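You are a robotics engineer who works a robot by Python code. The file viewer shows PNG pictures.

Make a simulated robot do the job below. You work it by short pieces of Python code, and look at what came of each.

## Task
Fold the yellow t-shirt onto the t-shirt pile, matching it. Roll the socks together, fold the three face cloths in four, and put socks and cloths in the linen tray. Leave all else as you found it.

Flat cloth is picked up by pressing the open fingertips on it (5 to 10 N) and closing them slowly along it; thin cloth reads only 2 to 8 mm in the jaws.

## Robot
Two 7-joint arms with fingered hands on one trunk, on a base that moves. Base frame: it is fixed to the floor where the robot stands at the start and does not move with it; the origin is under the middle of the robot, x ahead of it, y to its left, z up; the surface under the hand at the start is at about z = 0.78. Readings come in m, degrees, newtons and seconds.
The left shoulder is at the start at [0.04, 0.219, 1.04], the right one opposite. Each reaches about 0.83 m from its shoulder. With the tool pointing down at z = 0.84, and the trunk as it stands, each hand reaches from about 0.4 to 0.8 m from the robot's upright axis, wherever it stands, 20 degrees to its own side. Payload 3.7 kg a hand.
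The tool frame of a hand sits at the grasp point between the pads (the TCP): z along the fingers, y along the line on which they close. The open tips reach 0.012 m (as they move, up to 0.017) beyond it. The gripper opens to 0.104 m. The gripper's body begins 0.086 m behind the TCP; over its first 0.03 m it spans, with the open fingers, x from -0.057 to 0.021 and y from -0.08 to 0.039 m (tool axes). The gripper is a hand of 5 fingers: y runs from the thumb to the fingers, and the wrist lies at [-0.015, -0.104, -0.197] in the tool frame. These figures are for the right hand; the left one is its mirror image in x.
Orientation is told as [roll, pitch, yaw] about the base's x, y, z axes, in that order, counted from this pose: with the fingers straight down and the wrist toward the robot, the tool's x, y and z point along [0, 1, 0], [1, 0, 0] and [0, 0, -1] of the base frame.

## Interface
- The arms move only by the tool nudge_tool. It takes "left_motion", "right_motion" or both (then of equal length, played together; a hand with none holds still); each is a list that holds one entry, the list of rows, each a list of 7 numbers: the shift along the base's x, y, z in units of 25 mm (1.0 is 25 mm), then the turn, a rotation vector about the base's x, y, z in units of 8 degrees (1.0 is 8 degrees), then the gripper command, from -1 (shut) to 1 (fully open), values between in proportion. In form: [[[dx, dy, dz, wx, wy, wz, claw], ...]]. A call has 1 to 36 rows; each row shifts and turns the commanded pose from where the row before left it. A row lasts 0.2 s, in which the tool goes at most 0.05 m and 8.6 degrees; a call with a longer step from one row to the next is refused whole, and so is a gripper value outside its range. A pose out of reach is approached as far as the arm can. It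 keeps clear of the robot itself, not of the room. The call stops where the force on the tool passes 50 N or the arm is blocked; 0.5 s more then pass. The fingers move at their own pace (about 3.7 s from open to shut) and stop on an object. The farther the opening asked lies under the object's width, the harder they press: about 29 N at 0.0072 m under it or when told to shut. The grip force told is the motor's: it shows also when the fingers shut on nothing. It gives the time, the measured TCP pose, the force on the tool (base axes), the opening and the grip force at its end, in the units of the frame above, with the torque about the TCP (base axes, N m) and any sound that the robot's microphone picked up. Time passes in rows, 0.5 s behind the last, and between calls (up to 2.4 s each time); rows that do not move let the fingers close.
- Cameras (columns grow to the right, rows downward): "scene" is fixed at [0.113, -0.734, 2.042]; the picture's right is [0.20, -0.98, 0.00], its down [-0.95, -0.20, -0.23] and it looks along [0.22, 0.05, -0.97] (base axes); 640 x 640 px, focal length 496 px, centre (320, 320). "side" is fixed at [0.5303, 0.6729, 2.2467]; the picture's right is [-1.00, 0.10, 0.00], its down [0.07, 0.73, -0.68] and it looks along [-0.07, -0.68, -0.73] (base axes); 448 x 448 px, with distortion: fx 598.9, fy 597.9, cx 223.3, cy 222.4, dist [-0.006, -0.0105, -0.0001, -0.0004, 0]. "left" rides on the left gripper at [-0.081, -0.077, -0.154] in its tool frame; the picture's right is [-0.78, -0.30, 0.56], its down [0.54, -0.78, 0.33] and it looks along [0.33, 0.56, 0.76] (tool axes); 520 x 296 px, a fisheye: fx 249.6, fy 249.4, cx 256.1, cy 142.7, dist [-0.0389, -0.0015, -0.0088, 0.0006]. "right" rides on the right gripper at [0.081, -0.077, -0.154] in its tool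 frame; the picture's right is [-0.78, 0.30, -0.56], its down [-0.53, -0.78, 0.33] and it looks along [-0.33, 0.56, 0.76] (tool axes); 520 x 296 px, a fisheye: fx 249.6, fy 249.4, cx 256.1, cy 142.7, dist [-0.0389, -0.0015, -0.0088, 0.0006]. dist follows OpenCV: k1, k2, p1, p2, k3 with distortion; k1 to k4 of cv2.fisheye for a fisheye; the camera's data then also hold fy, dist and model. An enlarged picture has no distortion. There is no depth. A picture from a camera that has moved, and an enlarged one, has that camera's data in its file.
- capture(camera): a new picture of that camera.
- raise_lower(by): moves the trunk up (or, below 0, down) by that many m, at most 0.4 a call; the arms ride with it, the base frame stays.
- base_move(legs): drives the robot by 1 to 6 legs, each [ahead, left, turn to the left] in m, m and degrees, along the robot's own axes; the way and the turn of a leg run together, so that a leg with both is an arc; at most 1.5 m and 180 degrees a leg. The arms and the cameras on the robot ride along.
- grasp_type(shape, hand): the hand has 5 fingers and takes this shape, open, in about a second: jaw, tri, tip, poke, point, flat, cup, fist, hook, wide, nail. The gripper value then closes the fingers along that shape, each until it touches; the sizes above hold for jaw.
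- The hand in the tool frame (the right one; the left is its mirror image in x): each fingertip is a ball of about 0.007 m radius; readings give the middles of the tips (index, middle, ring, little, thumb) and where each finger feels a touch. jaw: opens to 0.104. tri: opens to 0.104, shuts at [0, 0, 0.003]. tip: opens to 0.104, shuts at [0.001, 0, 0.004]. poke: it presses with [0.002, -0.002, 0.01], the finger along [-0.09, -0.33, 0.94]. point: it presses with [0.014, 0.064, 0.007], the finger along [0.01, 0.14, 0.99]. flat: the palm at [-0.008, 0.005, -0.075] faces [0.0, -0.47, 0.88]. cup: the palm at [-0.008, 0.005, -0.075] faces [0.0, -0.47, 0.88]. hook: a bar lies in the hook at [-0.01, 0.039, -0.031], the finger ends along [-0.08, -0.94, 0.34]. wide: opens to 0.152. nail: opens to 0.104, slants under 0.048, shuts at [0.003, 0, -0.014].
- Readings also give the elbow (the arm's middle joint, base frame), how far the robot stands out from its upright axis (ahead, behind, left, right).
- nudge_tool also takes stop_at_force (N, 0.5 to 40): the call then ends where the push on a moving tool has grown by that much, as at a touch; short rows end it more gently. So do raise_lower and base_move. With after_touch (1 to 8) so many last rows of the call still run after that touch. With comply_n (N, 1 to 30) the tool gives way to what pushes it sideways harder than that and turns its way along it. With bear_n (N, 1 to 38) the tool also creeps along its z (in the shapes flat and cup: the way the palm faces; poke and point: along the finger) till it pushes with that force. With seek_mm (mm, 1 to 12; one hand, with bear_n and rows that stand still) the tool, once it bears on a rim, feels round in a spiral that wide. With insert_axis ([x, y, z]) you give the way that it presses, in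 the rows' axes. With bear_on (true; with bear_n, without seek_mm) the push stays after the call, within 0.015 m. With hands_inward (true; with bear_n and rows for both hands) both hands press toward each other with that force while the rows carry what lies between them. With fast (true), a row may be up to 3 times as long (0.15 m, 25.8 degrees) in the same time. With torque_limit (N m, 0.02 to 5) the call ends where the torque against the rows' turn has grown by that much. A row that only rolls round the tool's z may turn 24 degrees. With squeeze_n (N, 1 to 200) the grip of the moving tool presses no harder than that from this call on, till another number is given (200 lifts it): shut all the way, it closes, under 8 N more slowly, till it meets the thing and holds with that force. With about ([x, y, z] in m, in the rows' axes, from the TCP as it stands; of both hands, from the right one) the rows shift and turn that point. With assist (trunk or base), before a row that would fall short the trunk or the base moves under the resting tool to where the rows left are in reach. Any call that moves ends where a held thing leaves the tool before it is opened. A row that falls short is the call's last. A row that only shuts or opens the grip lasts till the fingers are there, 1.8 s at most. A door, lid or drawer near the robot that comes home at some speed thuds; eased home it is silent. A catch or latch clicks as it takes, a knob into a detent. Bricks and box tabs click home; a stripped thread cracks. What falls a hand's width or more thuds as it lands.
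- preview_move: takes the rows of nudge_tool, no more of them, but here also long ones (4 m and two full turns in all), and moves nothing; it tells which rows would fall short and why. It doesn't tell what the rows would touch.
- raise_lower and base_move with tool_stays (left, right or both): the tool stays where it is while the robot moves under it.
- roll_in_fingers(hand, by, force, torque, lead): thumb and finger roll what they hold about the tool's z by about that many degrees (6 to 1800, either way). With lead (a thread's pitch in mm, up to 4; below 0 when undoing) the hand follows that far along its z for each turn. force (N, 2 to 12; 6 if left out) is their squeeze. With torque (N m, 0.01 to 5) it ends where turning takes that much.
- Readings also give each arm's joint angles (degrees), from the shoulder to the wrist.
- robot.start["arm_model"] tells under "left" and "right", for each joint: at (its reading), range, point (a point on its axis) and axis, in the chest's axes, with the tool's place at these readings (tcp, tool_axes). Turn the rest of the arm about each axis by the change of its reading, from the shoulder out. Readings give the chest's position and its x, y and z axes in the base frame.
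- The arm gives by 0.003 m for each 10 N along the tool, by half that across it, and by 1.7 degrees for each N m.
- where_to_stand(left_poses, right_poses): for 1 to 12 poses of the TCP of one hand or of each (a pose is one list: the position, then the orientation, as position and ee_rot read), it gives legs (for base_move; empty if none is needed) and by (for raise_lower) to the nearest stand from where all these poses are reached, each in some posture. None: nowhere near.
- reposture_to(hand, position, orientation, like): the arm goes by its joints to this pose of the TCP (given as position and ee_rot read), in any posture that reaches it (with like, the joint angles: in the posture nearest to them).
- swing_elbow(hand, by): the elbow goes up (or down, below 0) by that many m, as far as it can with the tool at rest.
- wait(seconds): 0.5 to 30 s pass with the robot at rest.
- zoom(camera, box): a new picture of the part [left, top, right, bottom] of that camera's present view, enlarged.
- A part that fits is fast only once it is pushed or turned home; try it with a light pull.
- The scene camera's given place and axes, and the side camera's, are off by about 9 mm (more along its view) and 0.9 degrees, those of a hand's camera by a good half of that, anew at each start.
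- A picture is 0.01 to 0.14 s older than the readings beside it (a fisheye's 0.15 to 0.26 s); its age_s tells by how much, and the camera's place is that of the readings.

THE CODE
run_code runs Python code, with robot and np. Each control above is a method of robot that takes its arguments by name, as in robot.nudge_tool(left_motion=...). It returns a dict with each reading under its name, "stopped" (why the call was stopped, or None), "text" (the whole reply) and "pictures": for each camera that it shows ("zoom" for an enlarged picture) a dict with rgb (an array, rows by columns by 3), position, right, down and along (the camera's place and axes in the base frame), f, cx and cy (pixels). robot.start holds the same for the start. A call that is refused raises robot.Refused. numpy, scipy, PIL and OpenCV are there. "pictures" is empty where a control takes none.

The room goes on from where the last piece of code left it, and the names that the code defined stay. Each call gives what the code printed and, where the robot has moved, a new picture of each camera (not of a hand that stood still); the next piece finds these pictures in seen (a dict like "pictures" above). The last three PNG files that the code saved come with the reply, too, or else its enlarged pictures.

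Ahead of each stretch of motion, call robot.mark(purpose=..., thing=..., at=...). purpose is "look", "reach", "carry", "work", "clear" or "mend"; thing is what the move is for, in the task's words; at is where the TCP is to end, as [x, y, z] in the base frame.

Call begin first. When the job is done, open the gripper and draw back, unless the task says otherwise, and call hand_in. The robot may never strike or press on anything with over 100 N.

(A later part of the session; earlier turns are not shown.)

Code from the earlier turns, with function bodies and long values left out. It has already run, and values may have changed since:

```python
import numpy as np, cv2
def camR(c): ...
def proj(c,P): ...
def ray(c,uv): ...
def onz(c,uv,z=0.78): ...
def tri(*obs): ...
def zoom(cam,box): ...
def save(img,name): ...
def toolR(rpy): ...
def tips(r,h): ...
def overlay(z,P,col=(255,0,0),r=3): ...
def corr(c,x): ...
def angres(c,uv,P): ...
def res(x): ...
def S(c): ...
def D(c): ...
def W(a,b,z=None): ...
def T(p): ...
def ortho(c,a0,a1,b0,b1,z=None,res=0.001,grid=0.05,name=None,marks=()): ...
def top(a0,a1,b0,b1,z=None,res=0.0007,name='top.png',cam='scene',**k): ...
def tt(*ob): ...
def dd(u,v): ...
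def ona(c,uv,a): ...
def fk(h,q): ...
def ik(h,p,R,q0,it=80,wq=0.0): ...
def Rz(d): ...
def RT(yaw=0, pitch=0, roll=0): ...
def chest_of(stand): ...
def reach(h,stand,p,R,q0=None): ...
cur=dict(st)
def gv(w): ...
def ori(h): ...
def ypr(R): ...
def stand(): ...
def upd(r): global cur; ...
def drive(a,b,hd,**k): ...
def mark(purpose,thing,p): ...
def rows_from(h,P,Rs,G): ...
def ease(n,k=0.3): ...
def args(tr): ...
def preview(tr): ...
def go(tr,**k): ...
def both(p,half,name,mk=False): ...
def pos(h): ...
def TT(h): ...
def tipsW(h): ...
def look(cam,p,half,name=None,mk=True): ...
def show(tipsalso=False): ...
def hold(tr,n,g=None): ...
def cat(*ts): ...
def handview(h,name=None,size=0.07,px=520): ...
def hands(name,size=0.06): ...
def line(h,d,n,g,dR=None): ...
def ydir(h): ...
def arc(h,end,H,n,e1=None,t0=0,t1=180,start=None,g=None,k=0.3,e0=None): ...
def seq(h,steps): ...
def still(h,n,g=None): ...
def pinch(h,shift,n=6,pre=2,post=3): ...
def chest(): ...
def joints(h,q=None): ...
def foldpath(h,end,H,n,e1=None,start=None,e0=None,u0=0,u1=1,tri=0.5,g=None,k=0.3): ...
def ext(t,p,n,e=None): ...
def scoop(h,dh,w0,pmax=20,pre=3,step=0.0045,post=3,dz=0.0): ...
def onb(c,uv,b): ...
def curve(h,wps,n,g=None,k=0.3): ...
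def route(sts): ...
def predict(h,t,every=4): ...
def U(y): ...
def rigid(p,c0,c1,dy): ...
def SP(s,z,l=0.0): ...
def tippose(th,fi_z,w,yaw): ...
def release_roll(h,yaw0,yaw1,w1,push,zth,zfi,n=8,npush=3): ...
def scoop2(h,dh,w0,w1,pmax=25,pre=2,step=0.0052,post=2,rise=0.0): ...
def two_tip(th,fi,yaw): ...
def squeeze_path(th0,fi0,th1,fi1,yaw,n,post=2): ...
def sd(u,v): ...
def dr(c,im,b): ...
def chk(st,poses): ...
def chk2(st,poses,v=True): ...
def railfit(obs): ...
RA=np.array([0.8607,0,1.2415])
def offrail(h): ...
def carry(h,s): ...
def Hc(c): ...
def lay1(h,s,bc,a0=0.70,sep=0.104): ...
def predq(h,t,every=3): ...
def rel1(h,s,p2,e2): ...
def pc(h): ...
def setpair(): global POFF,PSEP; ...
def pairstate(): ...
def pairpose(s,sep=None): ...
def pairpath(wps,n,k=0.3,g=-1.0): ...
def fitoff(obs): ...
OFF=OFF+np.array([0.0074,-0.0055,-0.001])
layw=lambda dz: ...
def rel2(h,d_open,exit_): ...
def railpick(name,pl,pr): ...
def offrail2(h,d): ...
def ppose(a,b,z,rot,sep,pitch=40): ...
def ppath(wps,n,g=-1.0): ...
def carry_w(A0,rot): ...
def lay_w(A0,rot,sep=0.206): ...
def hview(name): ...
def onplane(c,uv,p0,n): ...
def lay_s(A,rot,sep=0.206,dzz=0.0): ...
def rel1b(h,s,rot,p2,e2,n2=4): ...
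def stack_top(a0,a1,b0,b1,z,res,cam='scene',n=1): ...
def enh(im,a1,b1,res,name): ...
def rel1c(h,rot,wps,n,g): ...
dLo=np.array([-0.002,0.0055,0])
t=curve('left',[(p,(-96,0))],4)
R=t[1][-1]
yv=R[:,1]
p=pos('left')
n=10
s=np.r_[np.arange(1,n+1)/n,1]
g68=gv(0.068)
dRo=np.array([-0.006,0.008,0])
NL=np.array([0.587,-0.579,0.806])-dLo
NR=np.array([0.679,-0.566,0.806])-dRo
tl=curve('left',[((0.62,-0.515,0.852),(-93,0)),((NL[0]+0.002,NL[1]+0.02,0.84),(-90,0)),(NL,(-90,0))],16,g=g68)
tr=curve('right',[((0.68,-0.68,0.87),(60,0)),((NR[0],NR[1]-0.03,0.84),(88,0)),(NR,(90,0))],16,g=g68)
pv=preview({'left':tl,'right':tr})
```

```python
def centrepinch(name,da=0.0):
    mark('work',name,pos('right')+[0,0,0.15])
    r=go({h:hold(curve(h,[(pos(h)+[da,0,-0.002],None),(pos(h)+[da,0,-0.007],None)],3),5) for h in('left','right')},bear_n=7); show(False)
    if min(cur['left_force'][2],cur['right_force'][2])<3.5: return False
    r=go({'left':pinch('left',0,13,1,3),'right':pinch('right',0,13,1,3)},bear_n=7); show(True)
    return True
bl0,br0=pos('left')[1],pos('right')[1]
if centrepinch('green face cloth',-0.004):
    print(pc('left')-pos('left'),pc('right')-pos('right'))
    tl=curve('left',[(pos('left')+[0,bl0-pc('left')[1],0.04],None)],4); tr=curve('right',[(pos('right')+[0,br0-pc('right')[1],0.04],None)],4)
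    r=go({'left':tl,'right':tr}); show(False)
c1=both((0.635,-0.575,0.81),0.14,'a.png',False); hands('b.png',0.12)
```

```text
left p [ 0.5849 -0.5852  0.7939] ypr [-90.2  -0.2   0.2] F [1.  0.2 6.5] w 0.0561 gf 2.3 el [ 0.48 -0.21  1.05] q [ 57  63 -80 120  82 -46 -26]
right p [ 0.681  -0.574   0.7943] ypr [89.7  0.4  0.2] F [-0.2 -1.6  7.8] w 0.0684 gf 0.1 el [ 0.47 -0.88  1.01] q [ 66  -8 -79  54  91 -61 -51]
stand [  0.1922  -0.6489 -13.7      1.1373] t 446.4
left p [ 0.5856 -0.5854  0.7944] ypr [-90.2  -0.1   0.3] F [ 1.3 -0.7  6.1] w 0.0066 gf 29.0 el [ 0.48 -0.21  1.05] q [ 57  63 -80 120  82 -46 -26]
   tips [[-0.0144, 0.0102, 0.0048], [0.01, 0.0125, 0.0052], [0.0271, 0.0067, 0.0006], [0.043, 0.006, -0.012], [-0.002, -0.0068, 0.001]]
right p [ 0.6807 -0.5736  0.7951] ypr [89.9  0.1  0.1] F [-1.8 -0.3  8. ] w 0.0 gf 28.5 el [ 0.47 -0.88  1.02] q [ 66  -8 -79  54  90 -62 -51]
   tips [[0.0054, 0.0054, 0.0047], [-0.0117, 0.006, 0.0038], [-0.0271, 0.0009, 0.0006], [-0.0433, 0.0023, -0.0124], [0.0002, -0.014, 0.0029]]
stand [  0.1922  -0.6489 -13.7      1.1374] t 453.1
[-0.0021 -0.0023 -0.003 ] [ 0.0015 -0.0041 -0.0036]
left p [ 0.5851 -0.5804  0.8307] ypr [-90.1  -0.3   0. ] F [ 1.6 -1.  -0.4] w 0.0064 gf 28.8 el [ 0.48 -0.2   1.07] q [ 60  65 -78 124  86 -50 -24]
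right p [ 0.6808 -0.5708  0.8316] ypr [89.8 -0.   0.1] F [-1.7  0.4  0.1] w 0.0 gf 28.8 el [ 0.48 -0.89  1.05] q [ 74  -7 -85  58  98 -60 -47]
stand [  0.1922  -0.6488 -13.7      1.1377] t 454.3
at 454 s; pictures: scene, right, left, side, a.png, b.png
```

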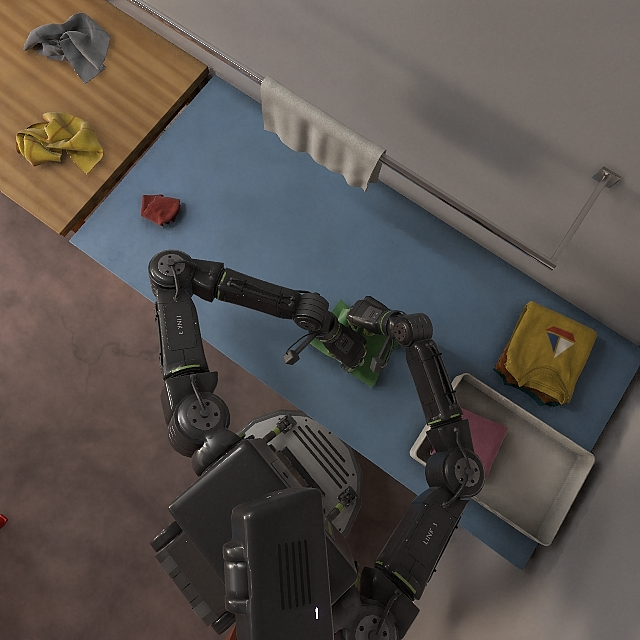

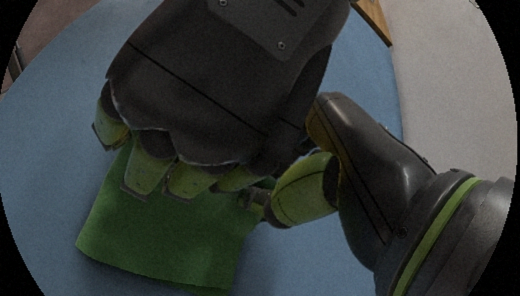

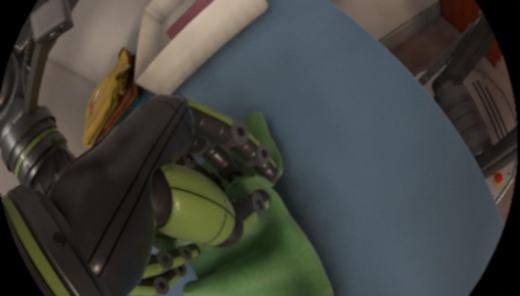

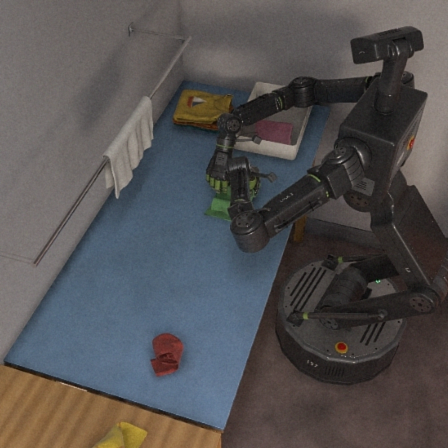

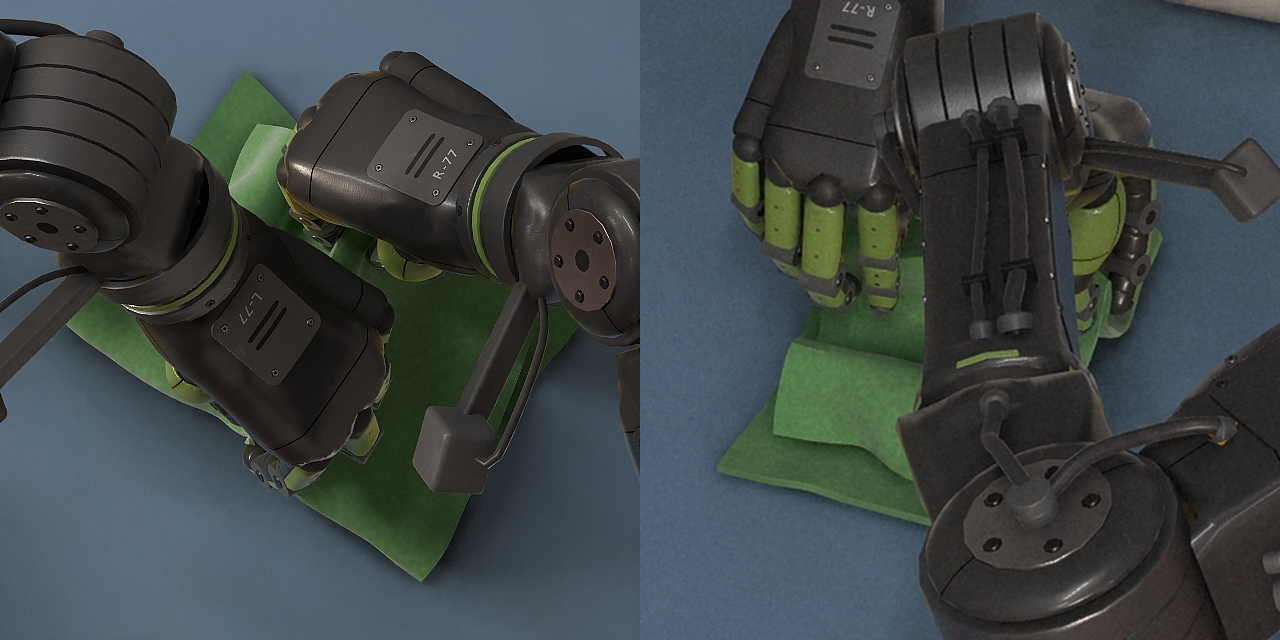

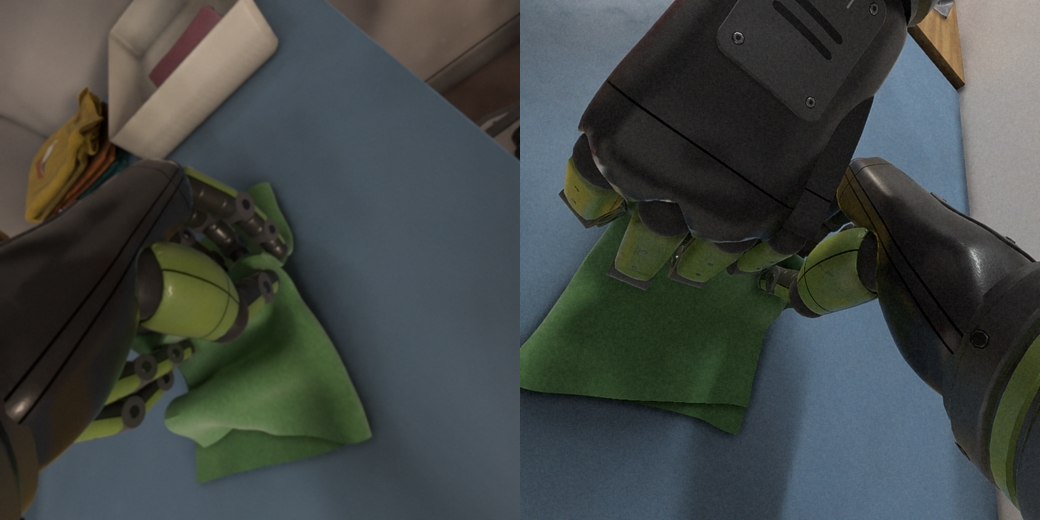

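```python
setpair(); s0=pairstate(); print(s0)
tr=pairpath([(s0[0],s0[1],0.89,0,s0[4]*.6),(0.622,-0.62,0.94,0,2),(0.603,-0.73,0.945,0,-2)],15)
pv=preview(tr); predq('left',tr['left'],5); predq('right',tr['right'],5)
if 'every row is in reach' in pv['text']:
    mark('carry','green face cloth',tr['right'][0][-1])
    r=go(tr); show(False); print(r['stopped'],pairstate())
    c1=both((0.60,-0.73,0.87),0.13,'a.png',True); hands('b.png',0.12)
```

```text
{'left': array([-0.0021,  0.0023,  0.003 ]), 'right': array([-0.0012, -0.0042,  0.0035])} 0.09931274917158404
[ 0.6325 -0.5788  0.8279 -0.15    4.4448]
every row is in reach
left fingertips at the last pose, as now bent (base frame): [[0.197, -0.883, 0.945], [0.219, -0.896, 0.944], [0.237, -0.898, 0.948], [0.251, -0.904, 0.961], [0.215, -0.873, 0.948]]
right fingertips at the last pose, as now bent (base frame): [[0.3, -0.911, 0.944], [0.315, -0.918, 0.945], [0.327, -0.929, 0.948], [0.342, -0.935, 0.961], [0.297, -0.932, 0.945]]
l 4 [ 0.585 -0.58   0.9  ] [ 68.  67. -73. 128.  91. -57. -17.] [ 0.49 -0.2   1.09] 0.000
l 9 [ 0.567 -0.654  0.946] [ 76.  52. -72. 128.  88. -64.  -1.] [ 0.55 -0.26  1.09] 0.000
l 14 [ 0.556 -0.726  0.948] [ 78.  37. -75. 122.  83. -65.   5.] [ 0.59 -0.34  1.09] 0.000
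r 4 [ 0.68  -0.574  0.901] [ 80.  -6. -81.  61. 102. -66. -46.] [ 0.5  -0.89  1.09] 0.000
r 9 [ 0.663 -0.65   0.947] [ 83.   9. -78.  77. 104. -69. -41.] [ 0.49 -0.97  1.1 ] 0.000
r 14 [ 0.652 -0.728  0.948] [ 82.  22. -77.  86. 106. -71. -41.] [ 0.46 -1.04  1.1 ] 0.000
left p [ 0.5563 -0.7265  0.9486] ypr [-92.1  -0.   -0.1] F [ 2.4 -0.9 -0.1] w 0.0062 gf 28.9 el [ 0.58 -0.33  1.09] q [ 78  38 -74 122  83 -65   5]
right p [ 0.6513 -0.7274  0.9486] ypr [88.3  0.1  0.4] F [-2.3  0.8  0.4] w 0.0 gf 29.2 el [ 0.45 -1.04  1.11] q [ 83  21 -78  86 107 -70 -41]
stand [  0.1922  -0.6488 -13.7      1.1376] t 457.8
None [ 0.6033 -0.7299  0.9454 -0.05   -2.0313]
at 458 s; pictures: scene, right, left, side, a.png, b.png
```

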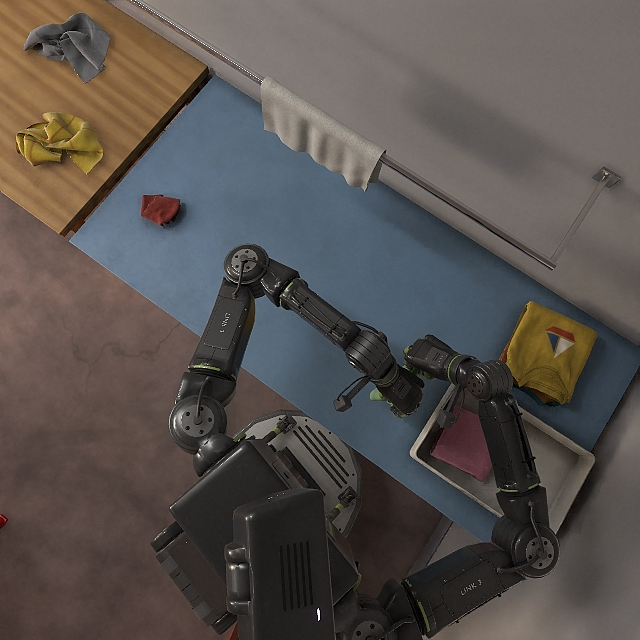

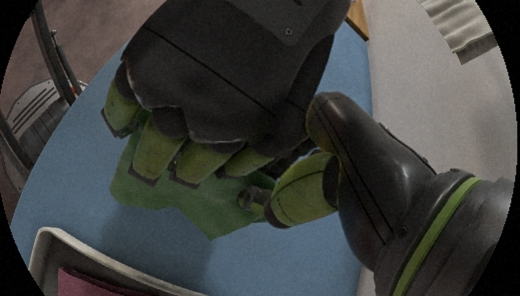

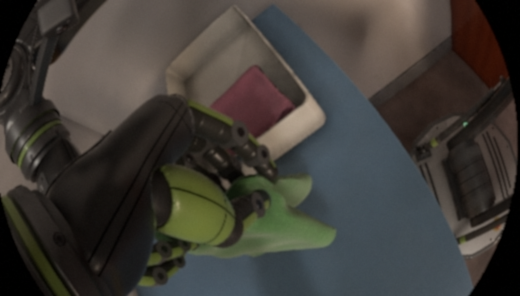

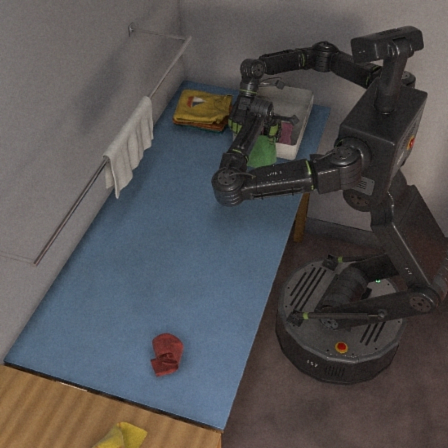

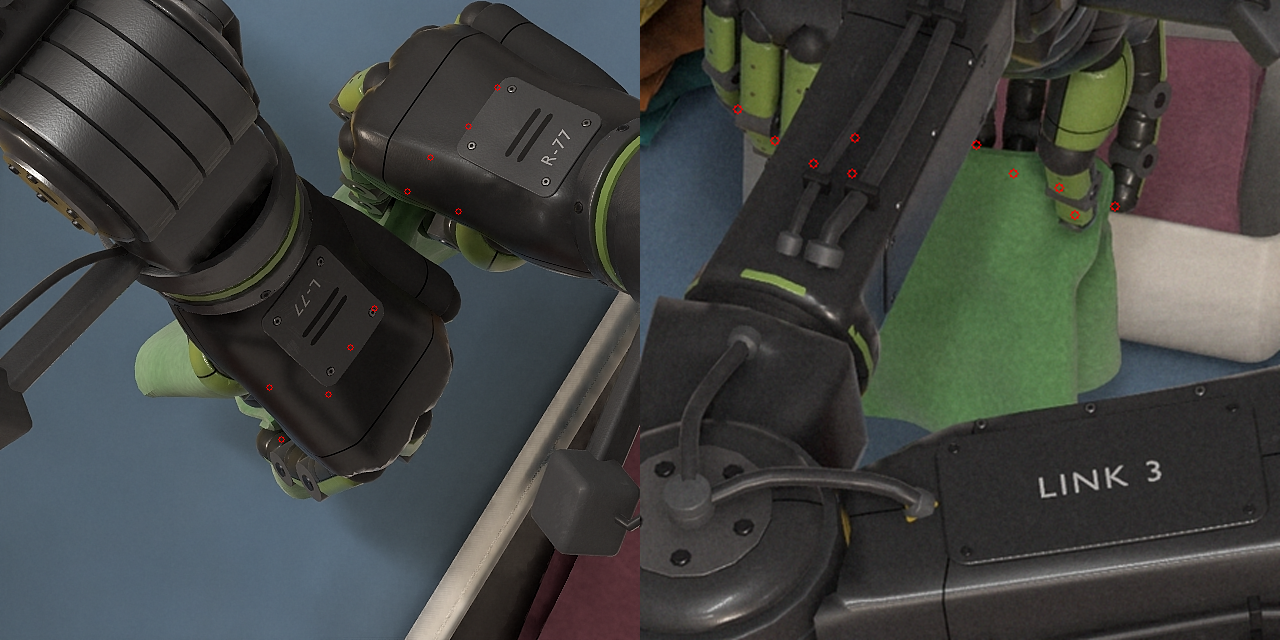

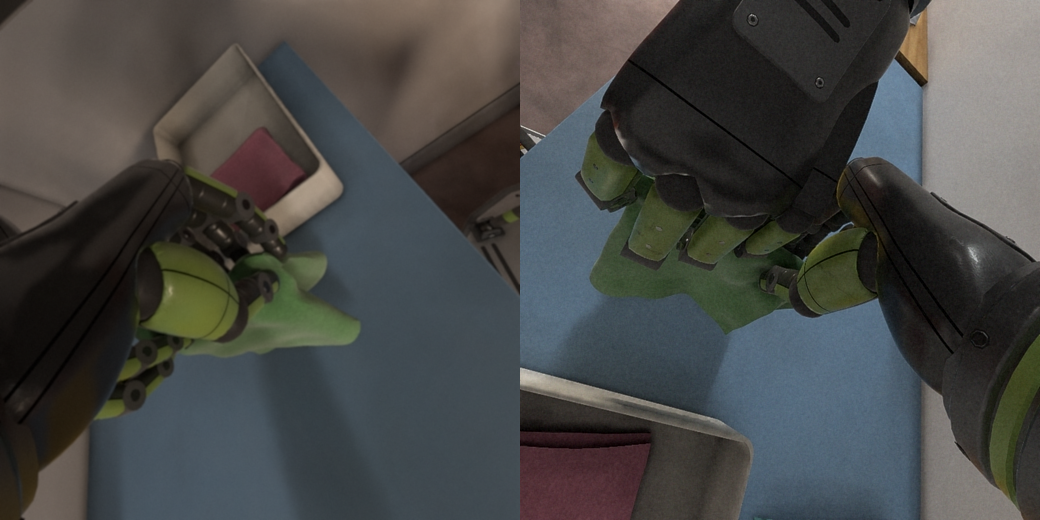

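```python
ac=0.599
tr=pairpath([(ac,-0.785,0.925,0,0),(ac,-0.83,0.905,0,1),(ac,-0.885,0.879,0,1),(ac,-0.925,0.855,0,1),(ac,-0.955,0.839,0,1),(ac,-0.978,0.832,0,1)],20)
pv=preview(tr); predq('left',tr['left'],5); predq('right',tr['right'],5)
if 'every row is in reach' in pv['text']:
    mark('carry','green face cloth',tr['right'][0][-1])
    r=go(tr); show(False); print(r['stopped'],pairstate())
    c1=both((0.60,-0.92,0.82),0.14,'a.png',False); hands('b.png',0.12)
```

```text
every row is in reach
left fingertips at the last pose, as now bent (base frame): [[0.094, -1.111, 0.832], [0.116, -1.123, 0.831], [0.134, -1.125, 0.835], [0.148, -1.129, 0.848], [0.111, -1.1, 0.835]]
right fingertips at the last pose, as now bent (base frame): [[0.198, -1.135, 0.831], [0.214, -1.141, 0.832], [0.227, -1.152, 0.836], [0.242, -1.157, 0.849], [0.196, -1.156, 0.832]]
l 4 [ 0.552 -0.776  0.931] [ 77.  28. -77. 117.  75. -65.  11.] [ 0.6  -0.38  1.07] 0.000
l 9 [ 0.551 -0.855  0.896] [ 75.  14. -81. 104.  68. -62.  14.] [ 0.6  -0.46  1.06] 0.000
l 14 [ 0.551 -0.929  0.855] [ 72.   1. -85.  87.  65. -57.  10.] [ 0.59 -0.53  1.04] 0.000
l 19 [ 0.551 -0.977  0.835] [ 70.  -8. -86.  73.  66. -54.   6.] [ 0.57 -0.58  1.03] 0.000
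r 4 [ 0.648 -0.774  0.931] [ 80.  28. -77.  87. 108. -72. -49.] [ 0.44 -1.07  1.09] 0.000
r 9 [ 0.647 -0.851  0.897] [ 76.  35. -77.  83. 110. -75. -61.] [ 0.41 -1.1   1.08] 0.000
r 14 [ 0.647 -0.925  0.855] [ 72.  40. -76.  76. 112. -77. -75.] [ 0.38 -1.11  1.06] 0.000
r 19 [ 0.647 -0.973  0.835] [ 71.  42. -76.  69. 113. -80. -84.] [ 0.37 -1.12  1.06] 0.000
left p [ 0.5519 -0.977   0.8346] ypr [-88.7  -0.1   0.4] F [ 3.  -0.9  0.4] w 0.0059 gf 29.0 el [ 0.56 -0.57  1.03] q [ 70  -7 -85  74  65 -55   7]
right p [ 0.647  -0.9743  0.8349] ypr [90.8  0.3 -0.4] F [-2.9  1.7  1.1] w 0.0 gf 28.4 el [ 0.36 -1.12  1.06] q [ 71  42 -77  70 114 -79 -83]
stand [  0.1922  -0.6488 -13.7      1.1377] t 462.6
None [ 0.5993 -0.9788  0.8315 -0.2     0.3509]
at 463 s; pictures: scene, right, left, side, a.png, b.png
```

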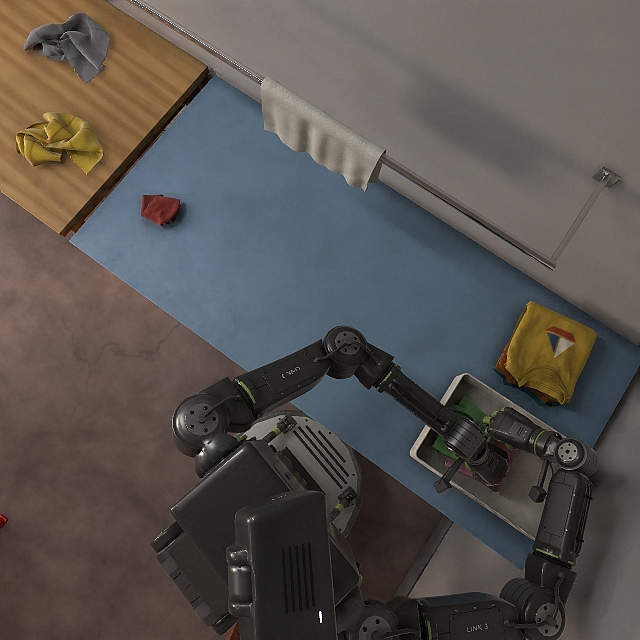

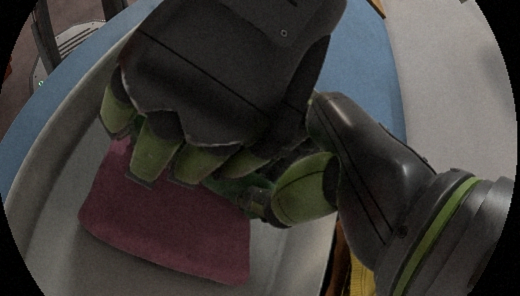

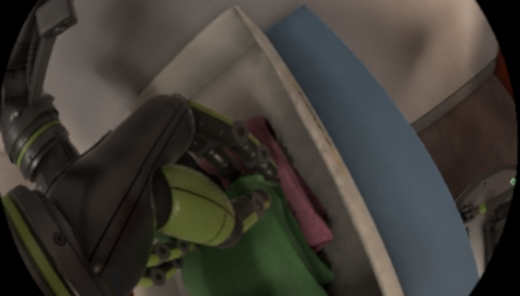

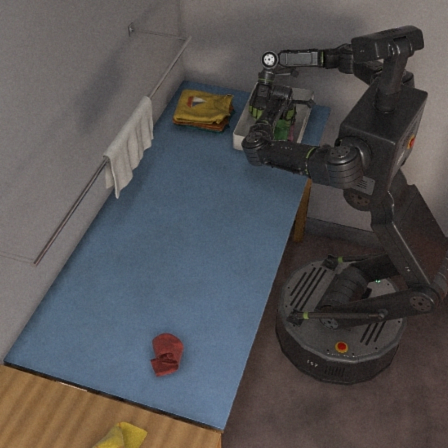

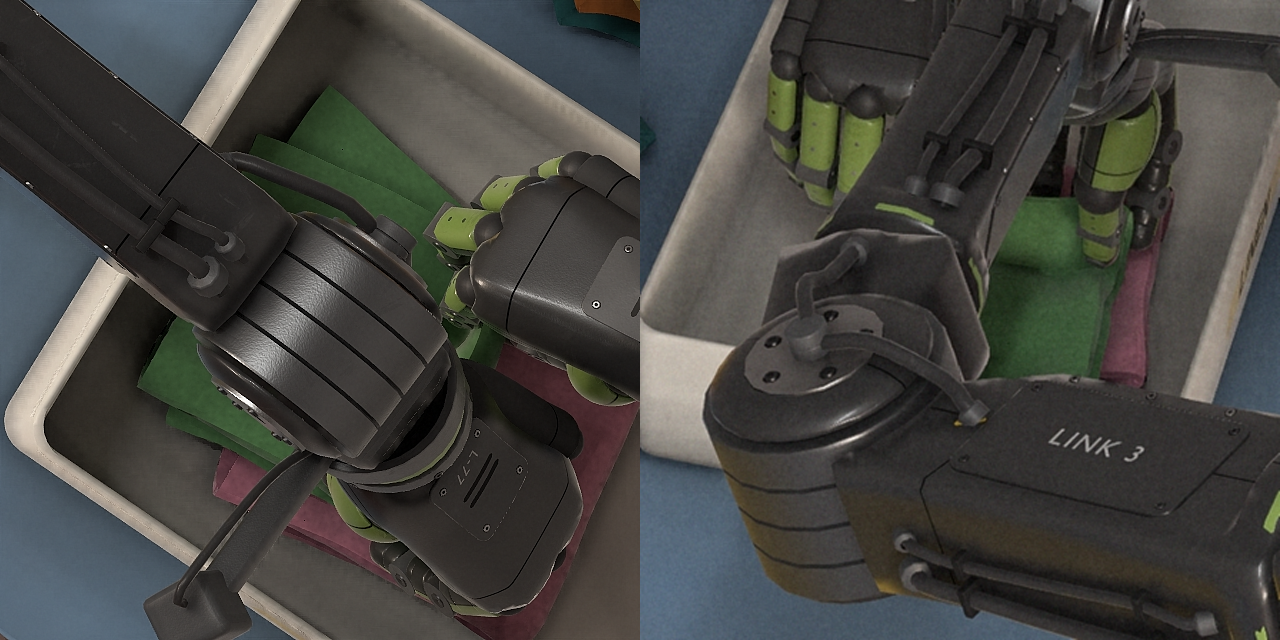

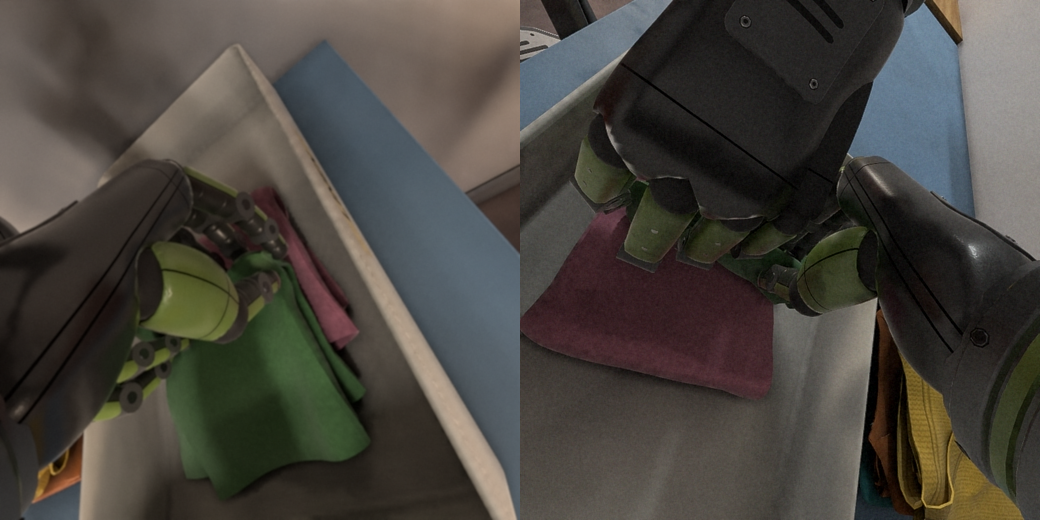

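```python
top(0.47,0.76,-1.1,-0.8,z=0.80,res=0.00035,name='a.png')
zl=zoom('left',[170,150,380,296]); save(cv2.resize(zl['rgb'],None,fx=1.8,fy=1.8,interpolation=cv2.INTER_CUBIC),'b.png')
z,i1=look('scene',(0.66,-0.89,0.80),0.06,mk=False); z,i2=look('scene',(0.54,-0.90,0.80),0.06,mk=False); save(np.clip(np.hstack([i1,i2])*1.8,0,255).astype(np.uint8),'c.png')
```

```text
at 463 s; pictures: a.png, b.png, c.png
```

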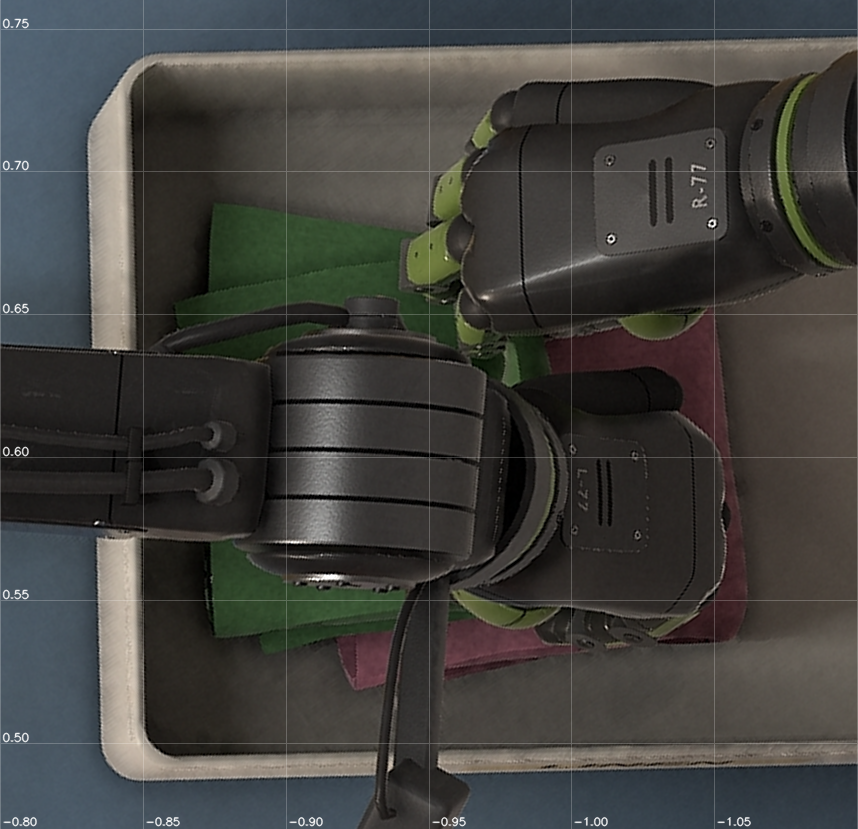

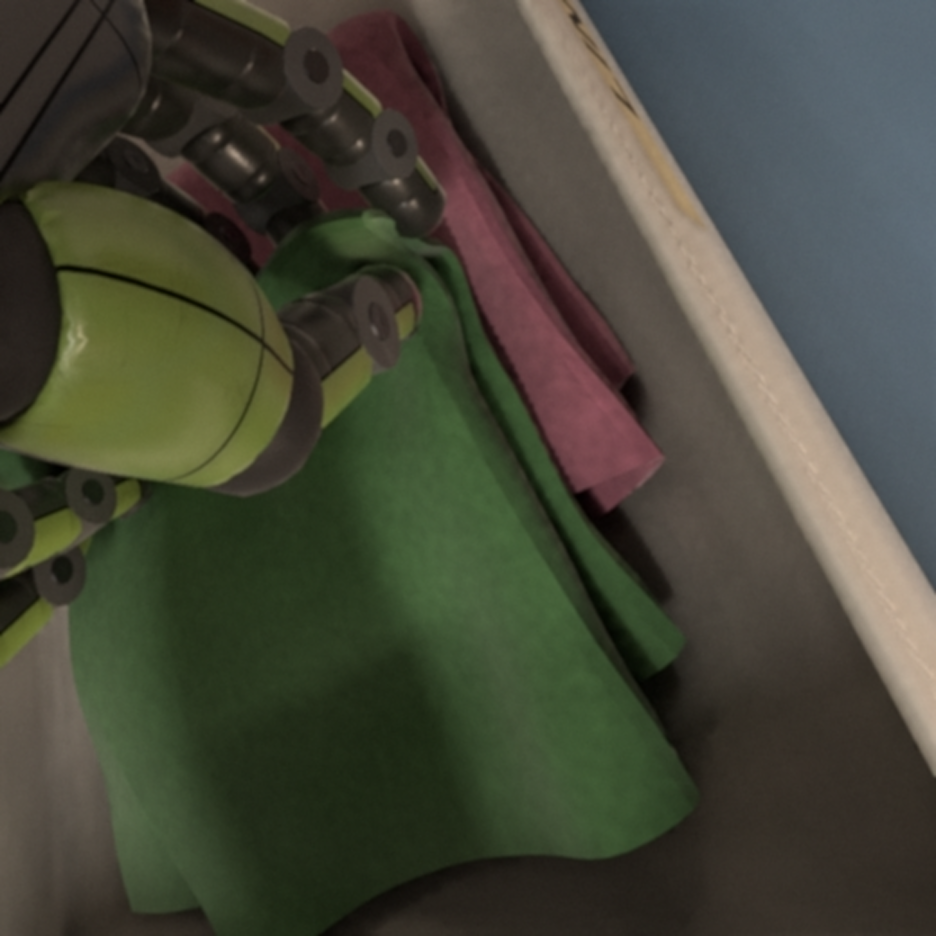

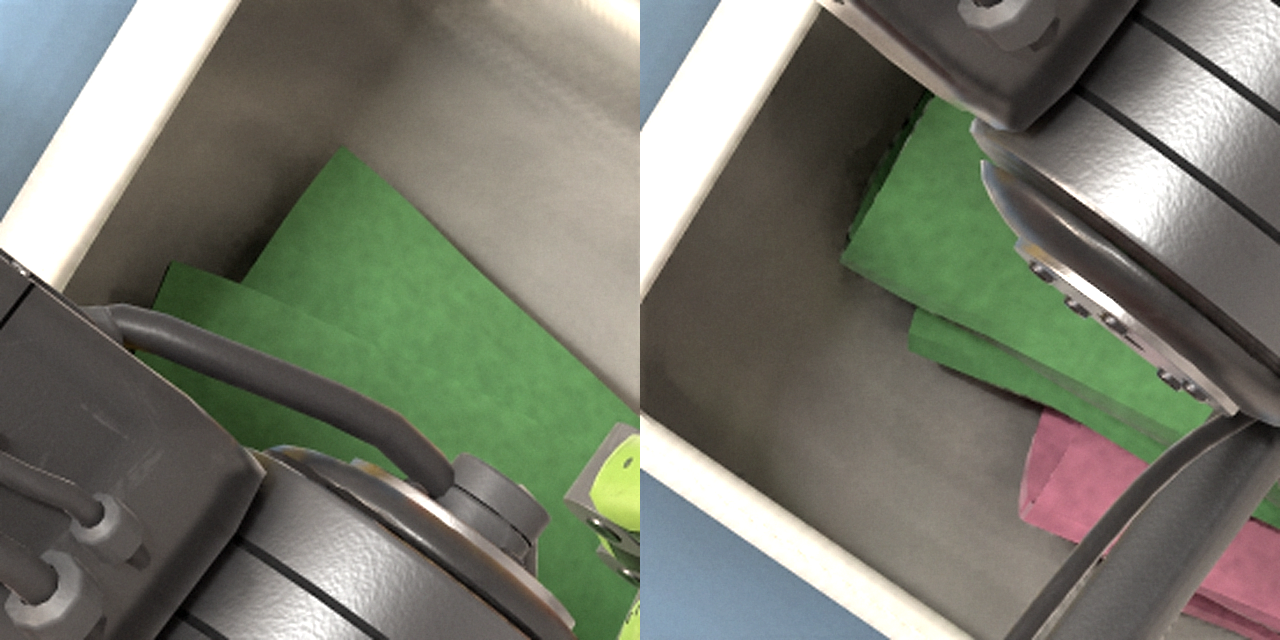

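```python
tl=rel2('left',0.020,[((0.55,-0.95,0.945),(-85,3),3),((0.56,-0.80,0.97),(-70,5),4)])
tr=rel2('right',0.023,[((0.65,-1.0,0.95),(90,0),3),((0.68,-0.99,1.03),(72,4),4)])
pv=preview({'left':tl,'right':tr}); predq('left',tl,4); predq('right',tr,4)
if 'every row is in reach' in pv['text']:
    mark('clear','green face cloth',tr[0][-1])
    r=go({'left':tl,'right':tr}); show(False); print(r['stopped'])
    c1=both((0.60,-0.94,0.81),0.15,'a.png',False); top(0.47,0.76,-1.1,-0.8,z=0.805,res=0.00035,name='b.png'); L,Rr=hview('c.png')
```

```text
every row is in reach
left fingertips at the last pose, as now bent (base frame): [[0.174, -0.957, 0.968], [0.198, -0.962, 0.967], [0.216, -0.956, 0.97], [0.231, -0.956, 0.983], [0.188, -0.942, 0.969]]
right fingertips at the last pose, as now bent (base frame): [[0.226, -1.161, 1.027], [0.238, -1.173, 1.028], [0.247, -1.187, 1.031], [0.259, -1.197, 1.043], [0.217, -1.18, 1.026]]
l 3 [ 0.552 -0.993  0.836] [ 70. -11. -85.  69.  66. -54.   5.] [ 0.56 -0.6   1.04] 0.000
l 7 [ 0.552 -1.015  0.851] [ 72. -15. -84.  63.  68. -55.   3.] [ 0.55 -0.62  1.05] 0.000
l 11 [ 0.551 -0.97   0.931] [ 78.  -5. -79.  82.  68. -62.  14.] [ 0.58 -0.57  1.08] 0.000
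l 15 [ 0.558 -0.838  0.964] [ 79.  18. -76. 115.  61. -70.  36.] [ 0.61 -0.44  1.08] 0.000
l 16 [ 0.56 -0.8   0.97] [ 79.  25. -74. 122.  61. -72.  40.] [ 0.6  -0.41  1.08] 0.000
r 3 [ 0.647 -0.993  0.836] [ 71.  43. -76.  67. 114. -81. -86.] [ 0.37 -1.13  1.06] 0.000
r 7 [ 0.647 -1.015  0.851] [ 73.  44. -76.  64. 115. -84. -89.] [ 0.37 -1.13  1.07] 0.000
r 11 [ 0.649 -1.003  0.934] [ 81.  44. -74.  68. 117. -90. -80.] [ 0.37 -1.13  1.1 ] 0.000
r 15 [ 0.673 -0.992  1.01 ] [ 87.  44. -72.  68. 118. -87. -64.] [ 0.38 -1.13  1.13] 0.000
r 16 [ 0.68 -0.99  1.03] [ 89.  44. -71.  68. 118. -86. -59.] [ 0.38 -1.13  1.14] 0.000
left p [ 0.5591 -0.7988  0.9704] ypr [-70.    5.1  -0.4] F [ 0.3 -0.2  0. ] w 0.0466 gf 0.1 el [ 0.6  -0.39  1.12] q [ 86  27 -81 122  63 -65  43]
right p [ 0.6815 -0.9866  1.0303] ypr [71.9  3.8  0. ] F [0.3 0.3 0.4] w 0.0462 gf 0.1 el [ 0.37 -1.13  1.14] q [ 89  43 -70  69 117 -86 -58]
stand [  0.1922  -0.6488 -13.7      1.1372] t 467.2
None
at 467 s; pictures: scene, right, left, side, a.png, b.png, c.png
```

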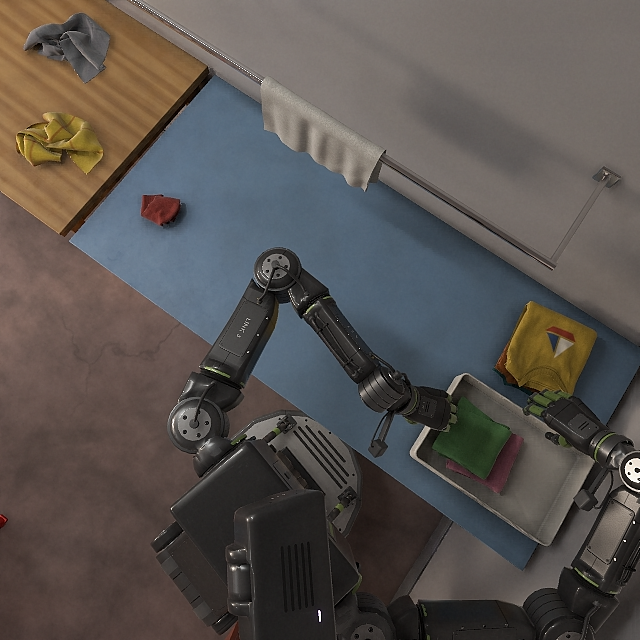

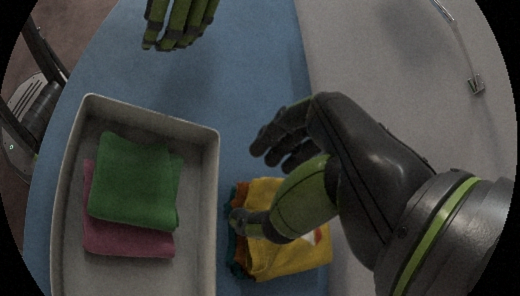

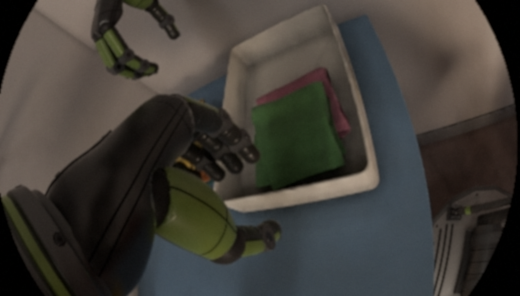

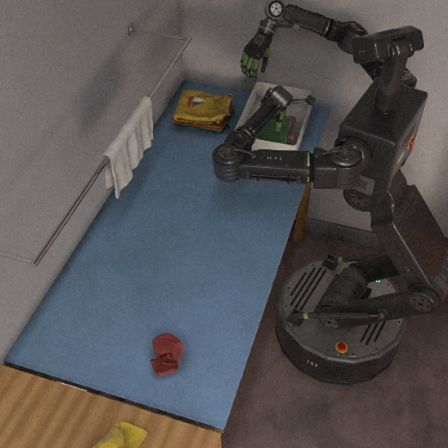

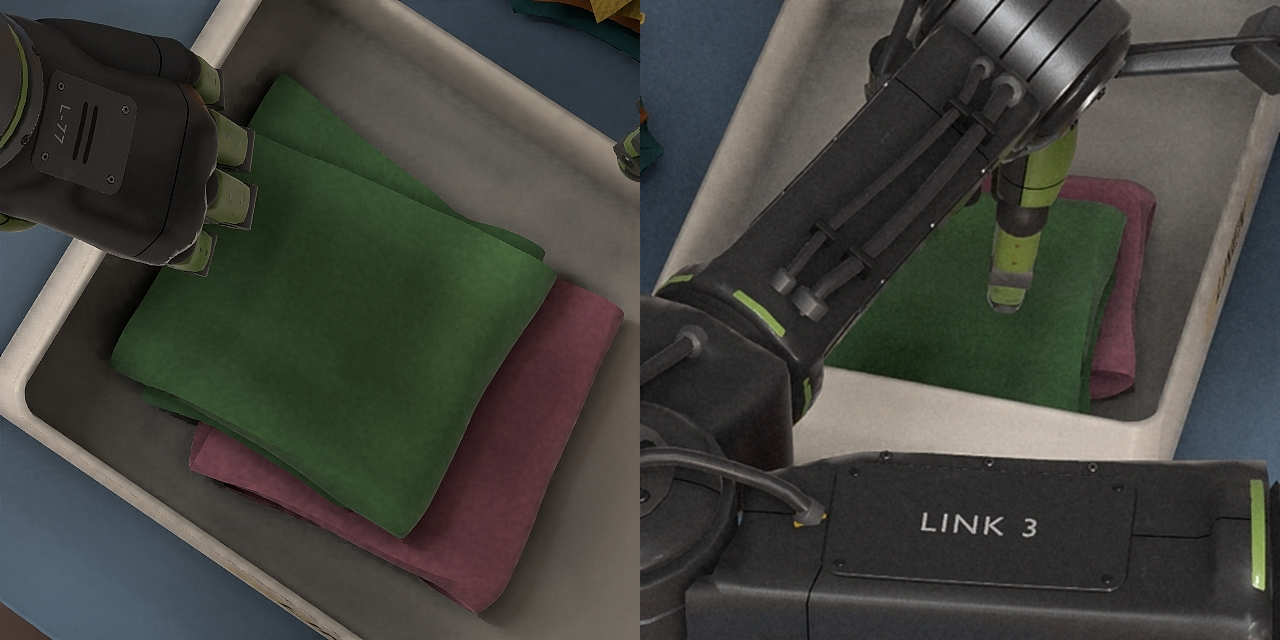

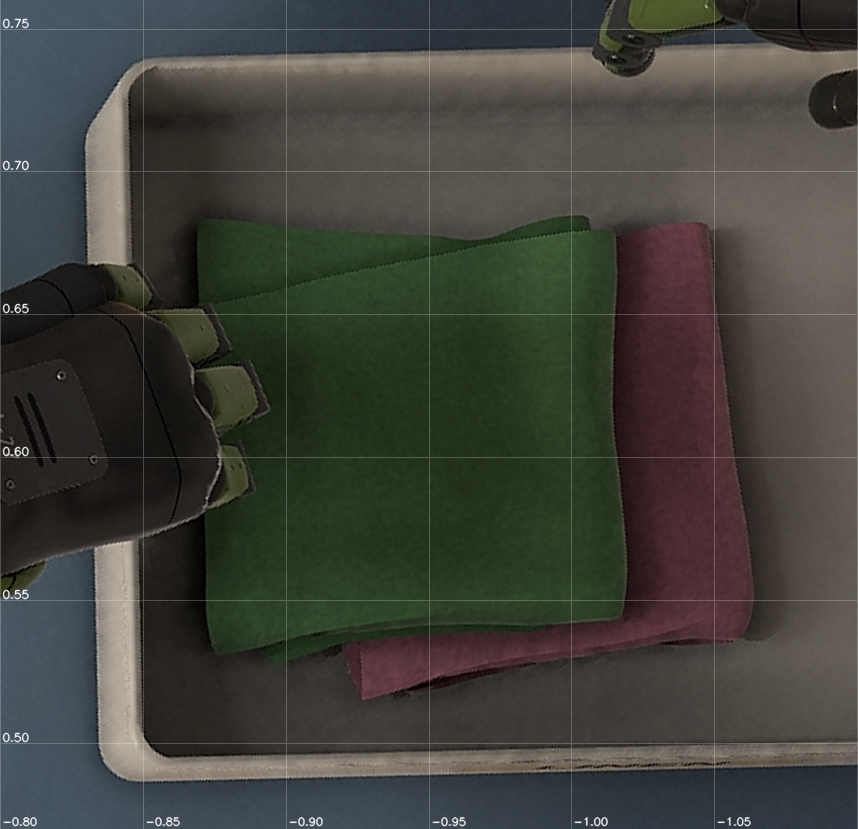

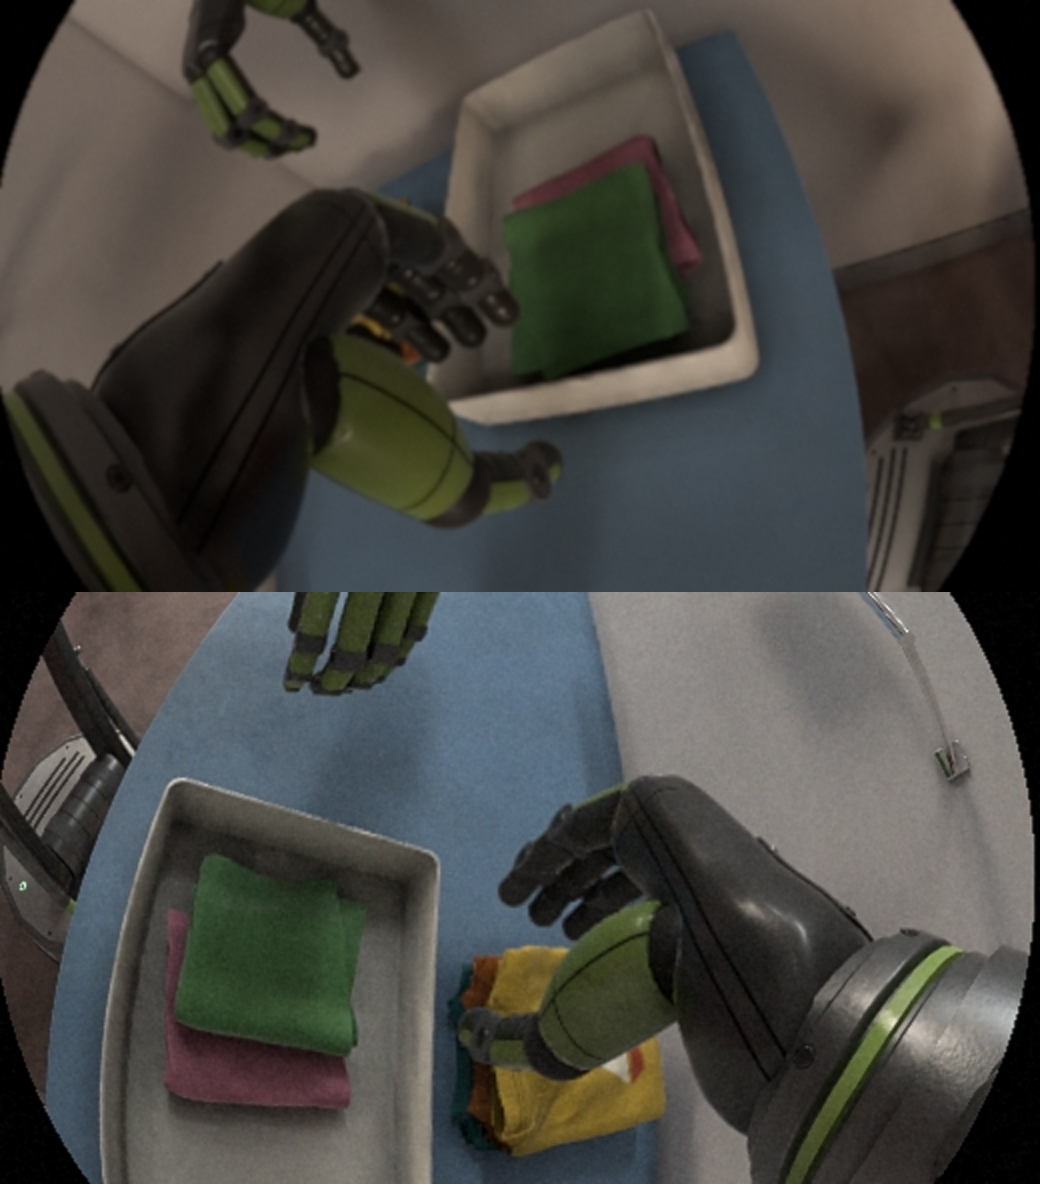

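```python
show(True); print(RA, OFF)
```

```text
left p [ 0.5591 -0.7988  0.9704] ypr [-70.    5.1  -0.4] F [ 0.3 -0.2  0. ] w 0.0466 gf 0.1 el [ 0.6  -0.39  1.12] q [ 86  27 -81 122  63 -65  43]
   tips [[-0.0057, 0.0298, 0.0039], [0.0105, 0.0313, 0.0039], [0.0284, 0.0314, -0.0006], [0.0431, 0.0328, -0.0111], [-0.0003, -0.0318, 0.0028]]
right p [ 0.6815 -0.9866  1.0303] ypr [71.9  3.8  0. ] F [0.3 0.3 0.4] w 0.0462 gf 0.1 el [ 0.37 -1.13  1.14] q [ 89  43 -70  69 117 -86 -58]
   tips [[0.0057, 0.0305, 0.0042], [-0.0105, 0.0303, 0.0041], [-0.0278, 0.0298, 0.0007], [-0.0421, 0.0335, -0.0119], [0.0004, -0.0305, 0.0029]]
stand [  0.1922  -0.6488 -13.7      1.1372] t 467.2
[0.8607 0.     1.2415] [ 0.0094 -0.0035 -0.001 ]
at 467 s; pictures: none, as the robot has not moved
```

```python
from PIL import Image
r=robot.capture(camera='scene'); Image.fromarray(r['pictures']['scene']['rgb']).resize((1024,1024)).save('sc.png')
r=robot.capture(camera='side'); Image.fromarray(r['pictures']['side']['rgb']).resize((896,896)).save('sd.png')
top(0.70,1.0,-0.5,-0.12,z=1.243,name='white.png')
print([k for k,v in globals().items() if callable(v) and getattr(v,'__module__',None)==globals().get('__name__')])
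```

```text
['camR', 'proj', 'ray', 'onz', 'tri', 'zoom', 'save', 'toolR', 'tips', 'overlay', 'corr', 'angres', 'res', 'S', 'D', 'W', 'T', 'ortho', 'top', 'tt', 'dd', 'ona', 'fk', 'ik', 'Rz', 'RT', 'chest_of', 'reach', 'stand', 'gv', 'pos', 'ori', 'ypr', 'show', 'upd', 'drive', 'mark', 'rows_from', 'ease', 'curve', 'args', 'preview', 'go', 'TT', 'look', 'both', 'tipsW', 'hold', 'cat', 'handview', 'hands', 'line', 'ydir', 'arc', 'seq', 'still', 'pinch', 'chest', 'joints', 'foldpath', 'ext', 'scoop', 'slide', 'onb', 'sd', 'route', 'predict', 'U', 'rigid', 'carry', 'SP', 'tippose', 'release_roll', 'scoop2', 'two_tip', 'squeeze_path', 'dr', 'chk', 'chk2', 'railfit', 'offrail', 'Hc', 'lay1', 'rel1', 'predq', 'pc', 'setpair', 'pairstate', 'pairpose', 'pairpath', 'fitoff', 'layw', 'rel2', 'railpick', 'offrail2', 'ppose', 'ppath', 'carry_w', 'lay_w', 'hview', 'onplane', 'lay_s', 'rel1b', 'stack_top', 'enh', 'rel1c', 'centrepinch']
at 467 s; pictures: sc.png, sd.png, white.png
```

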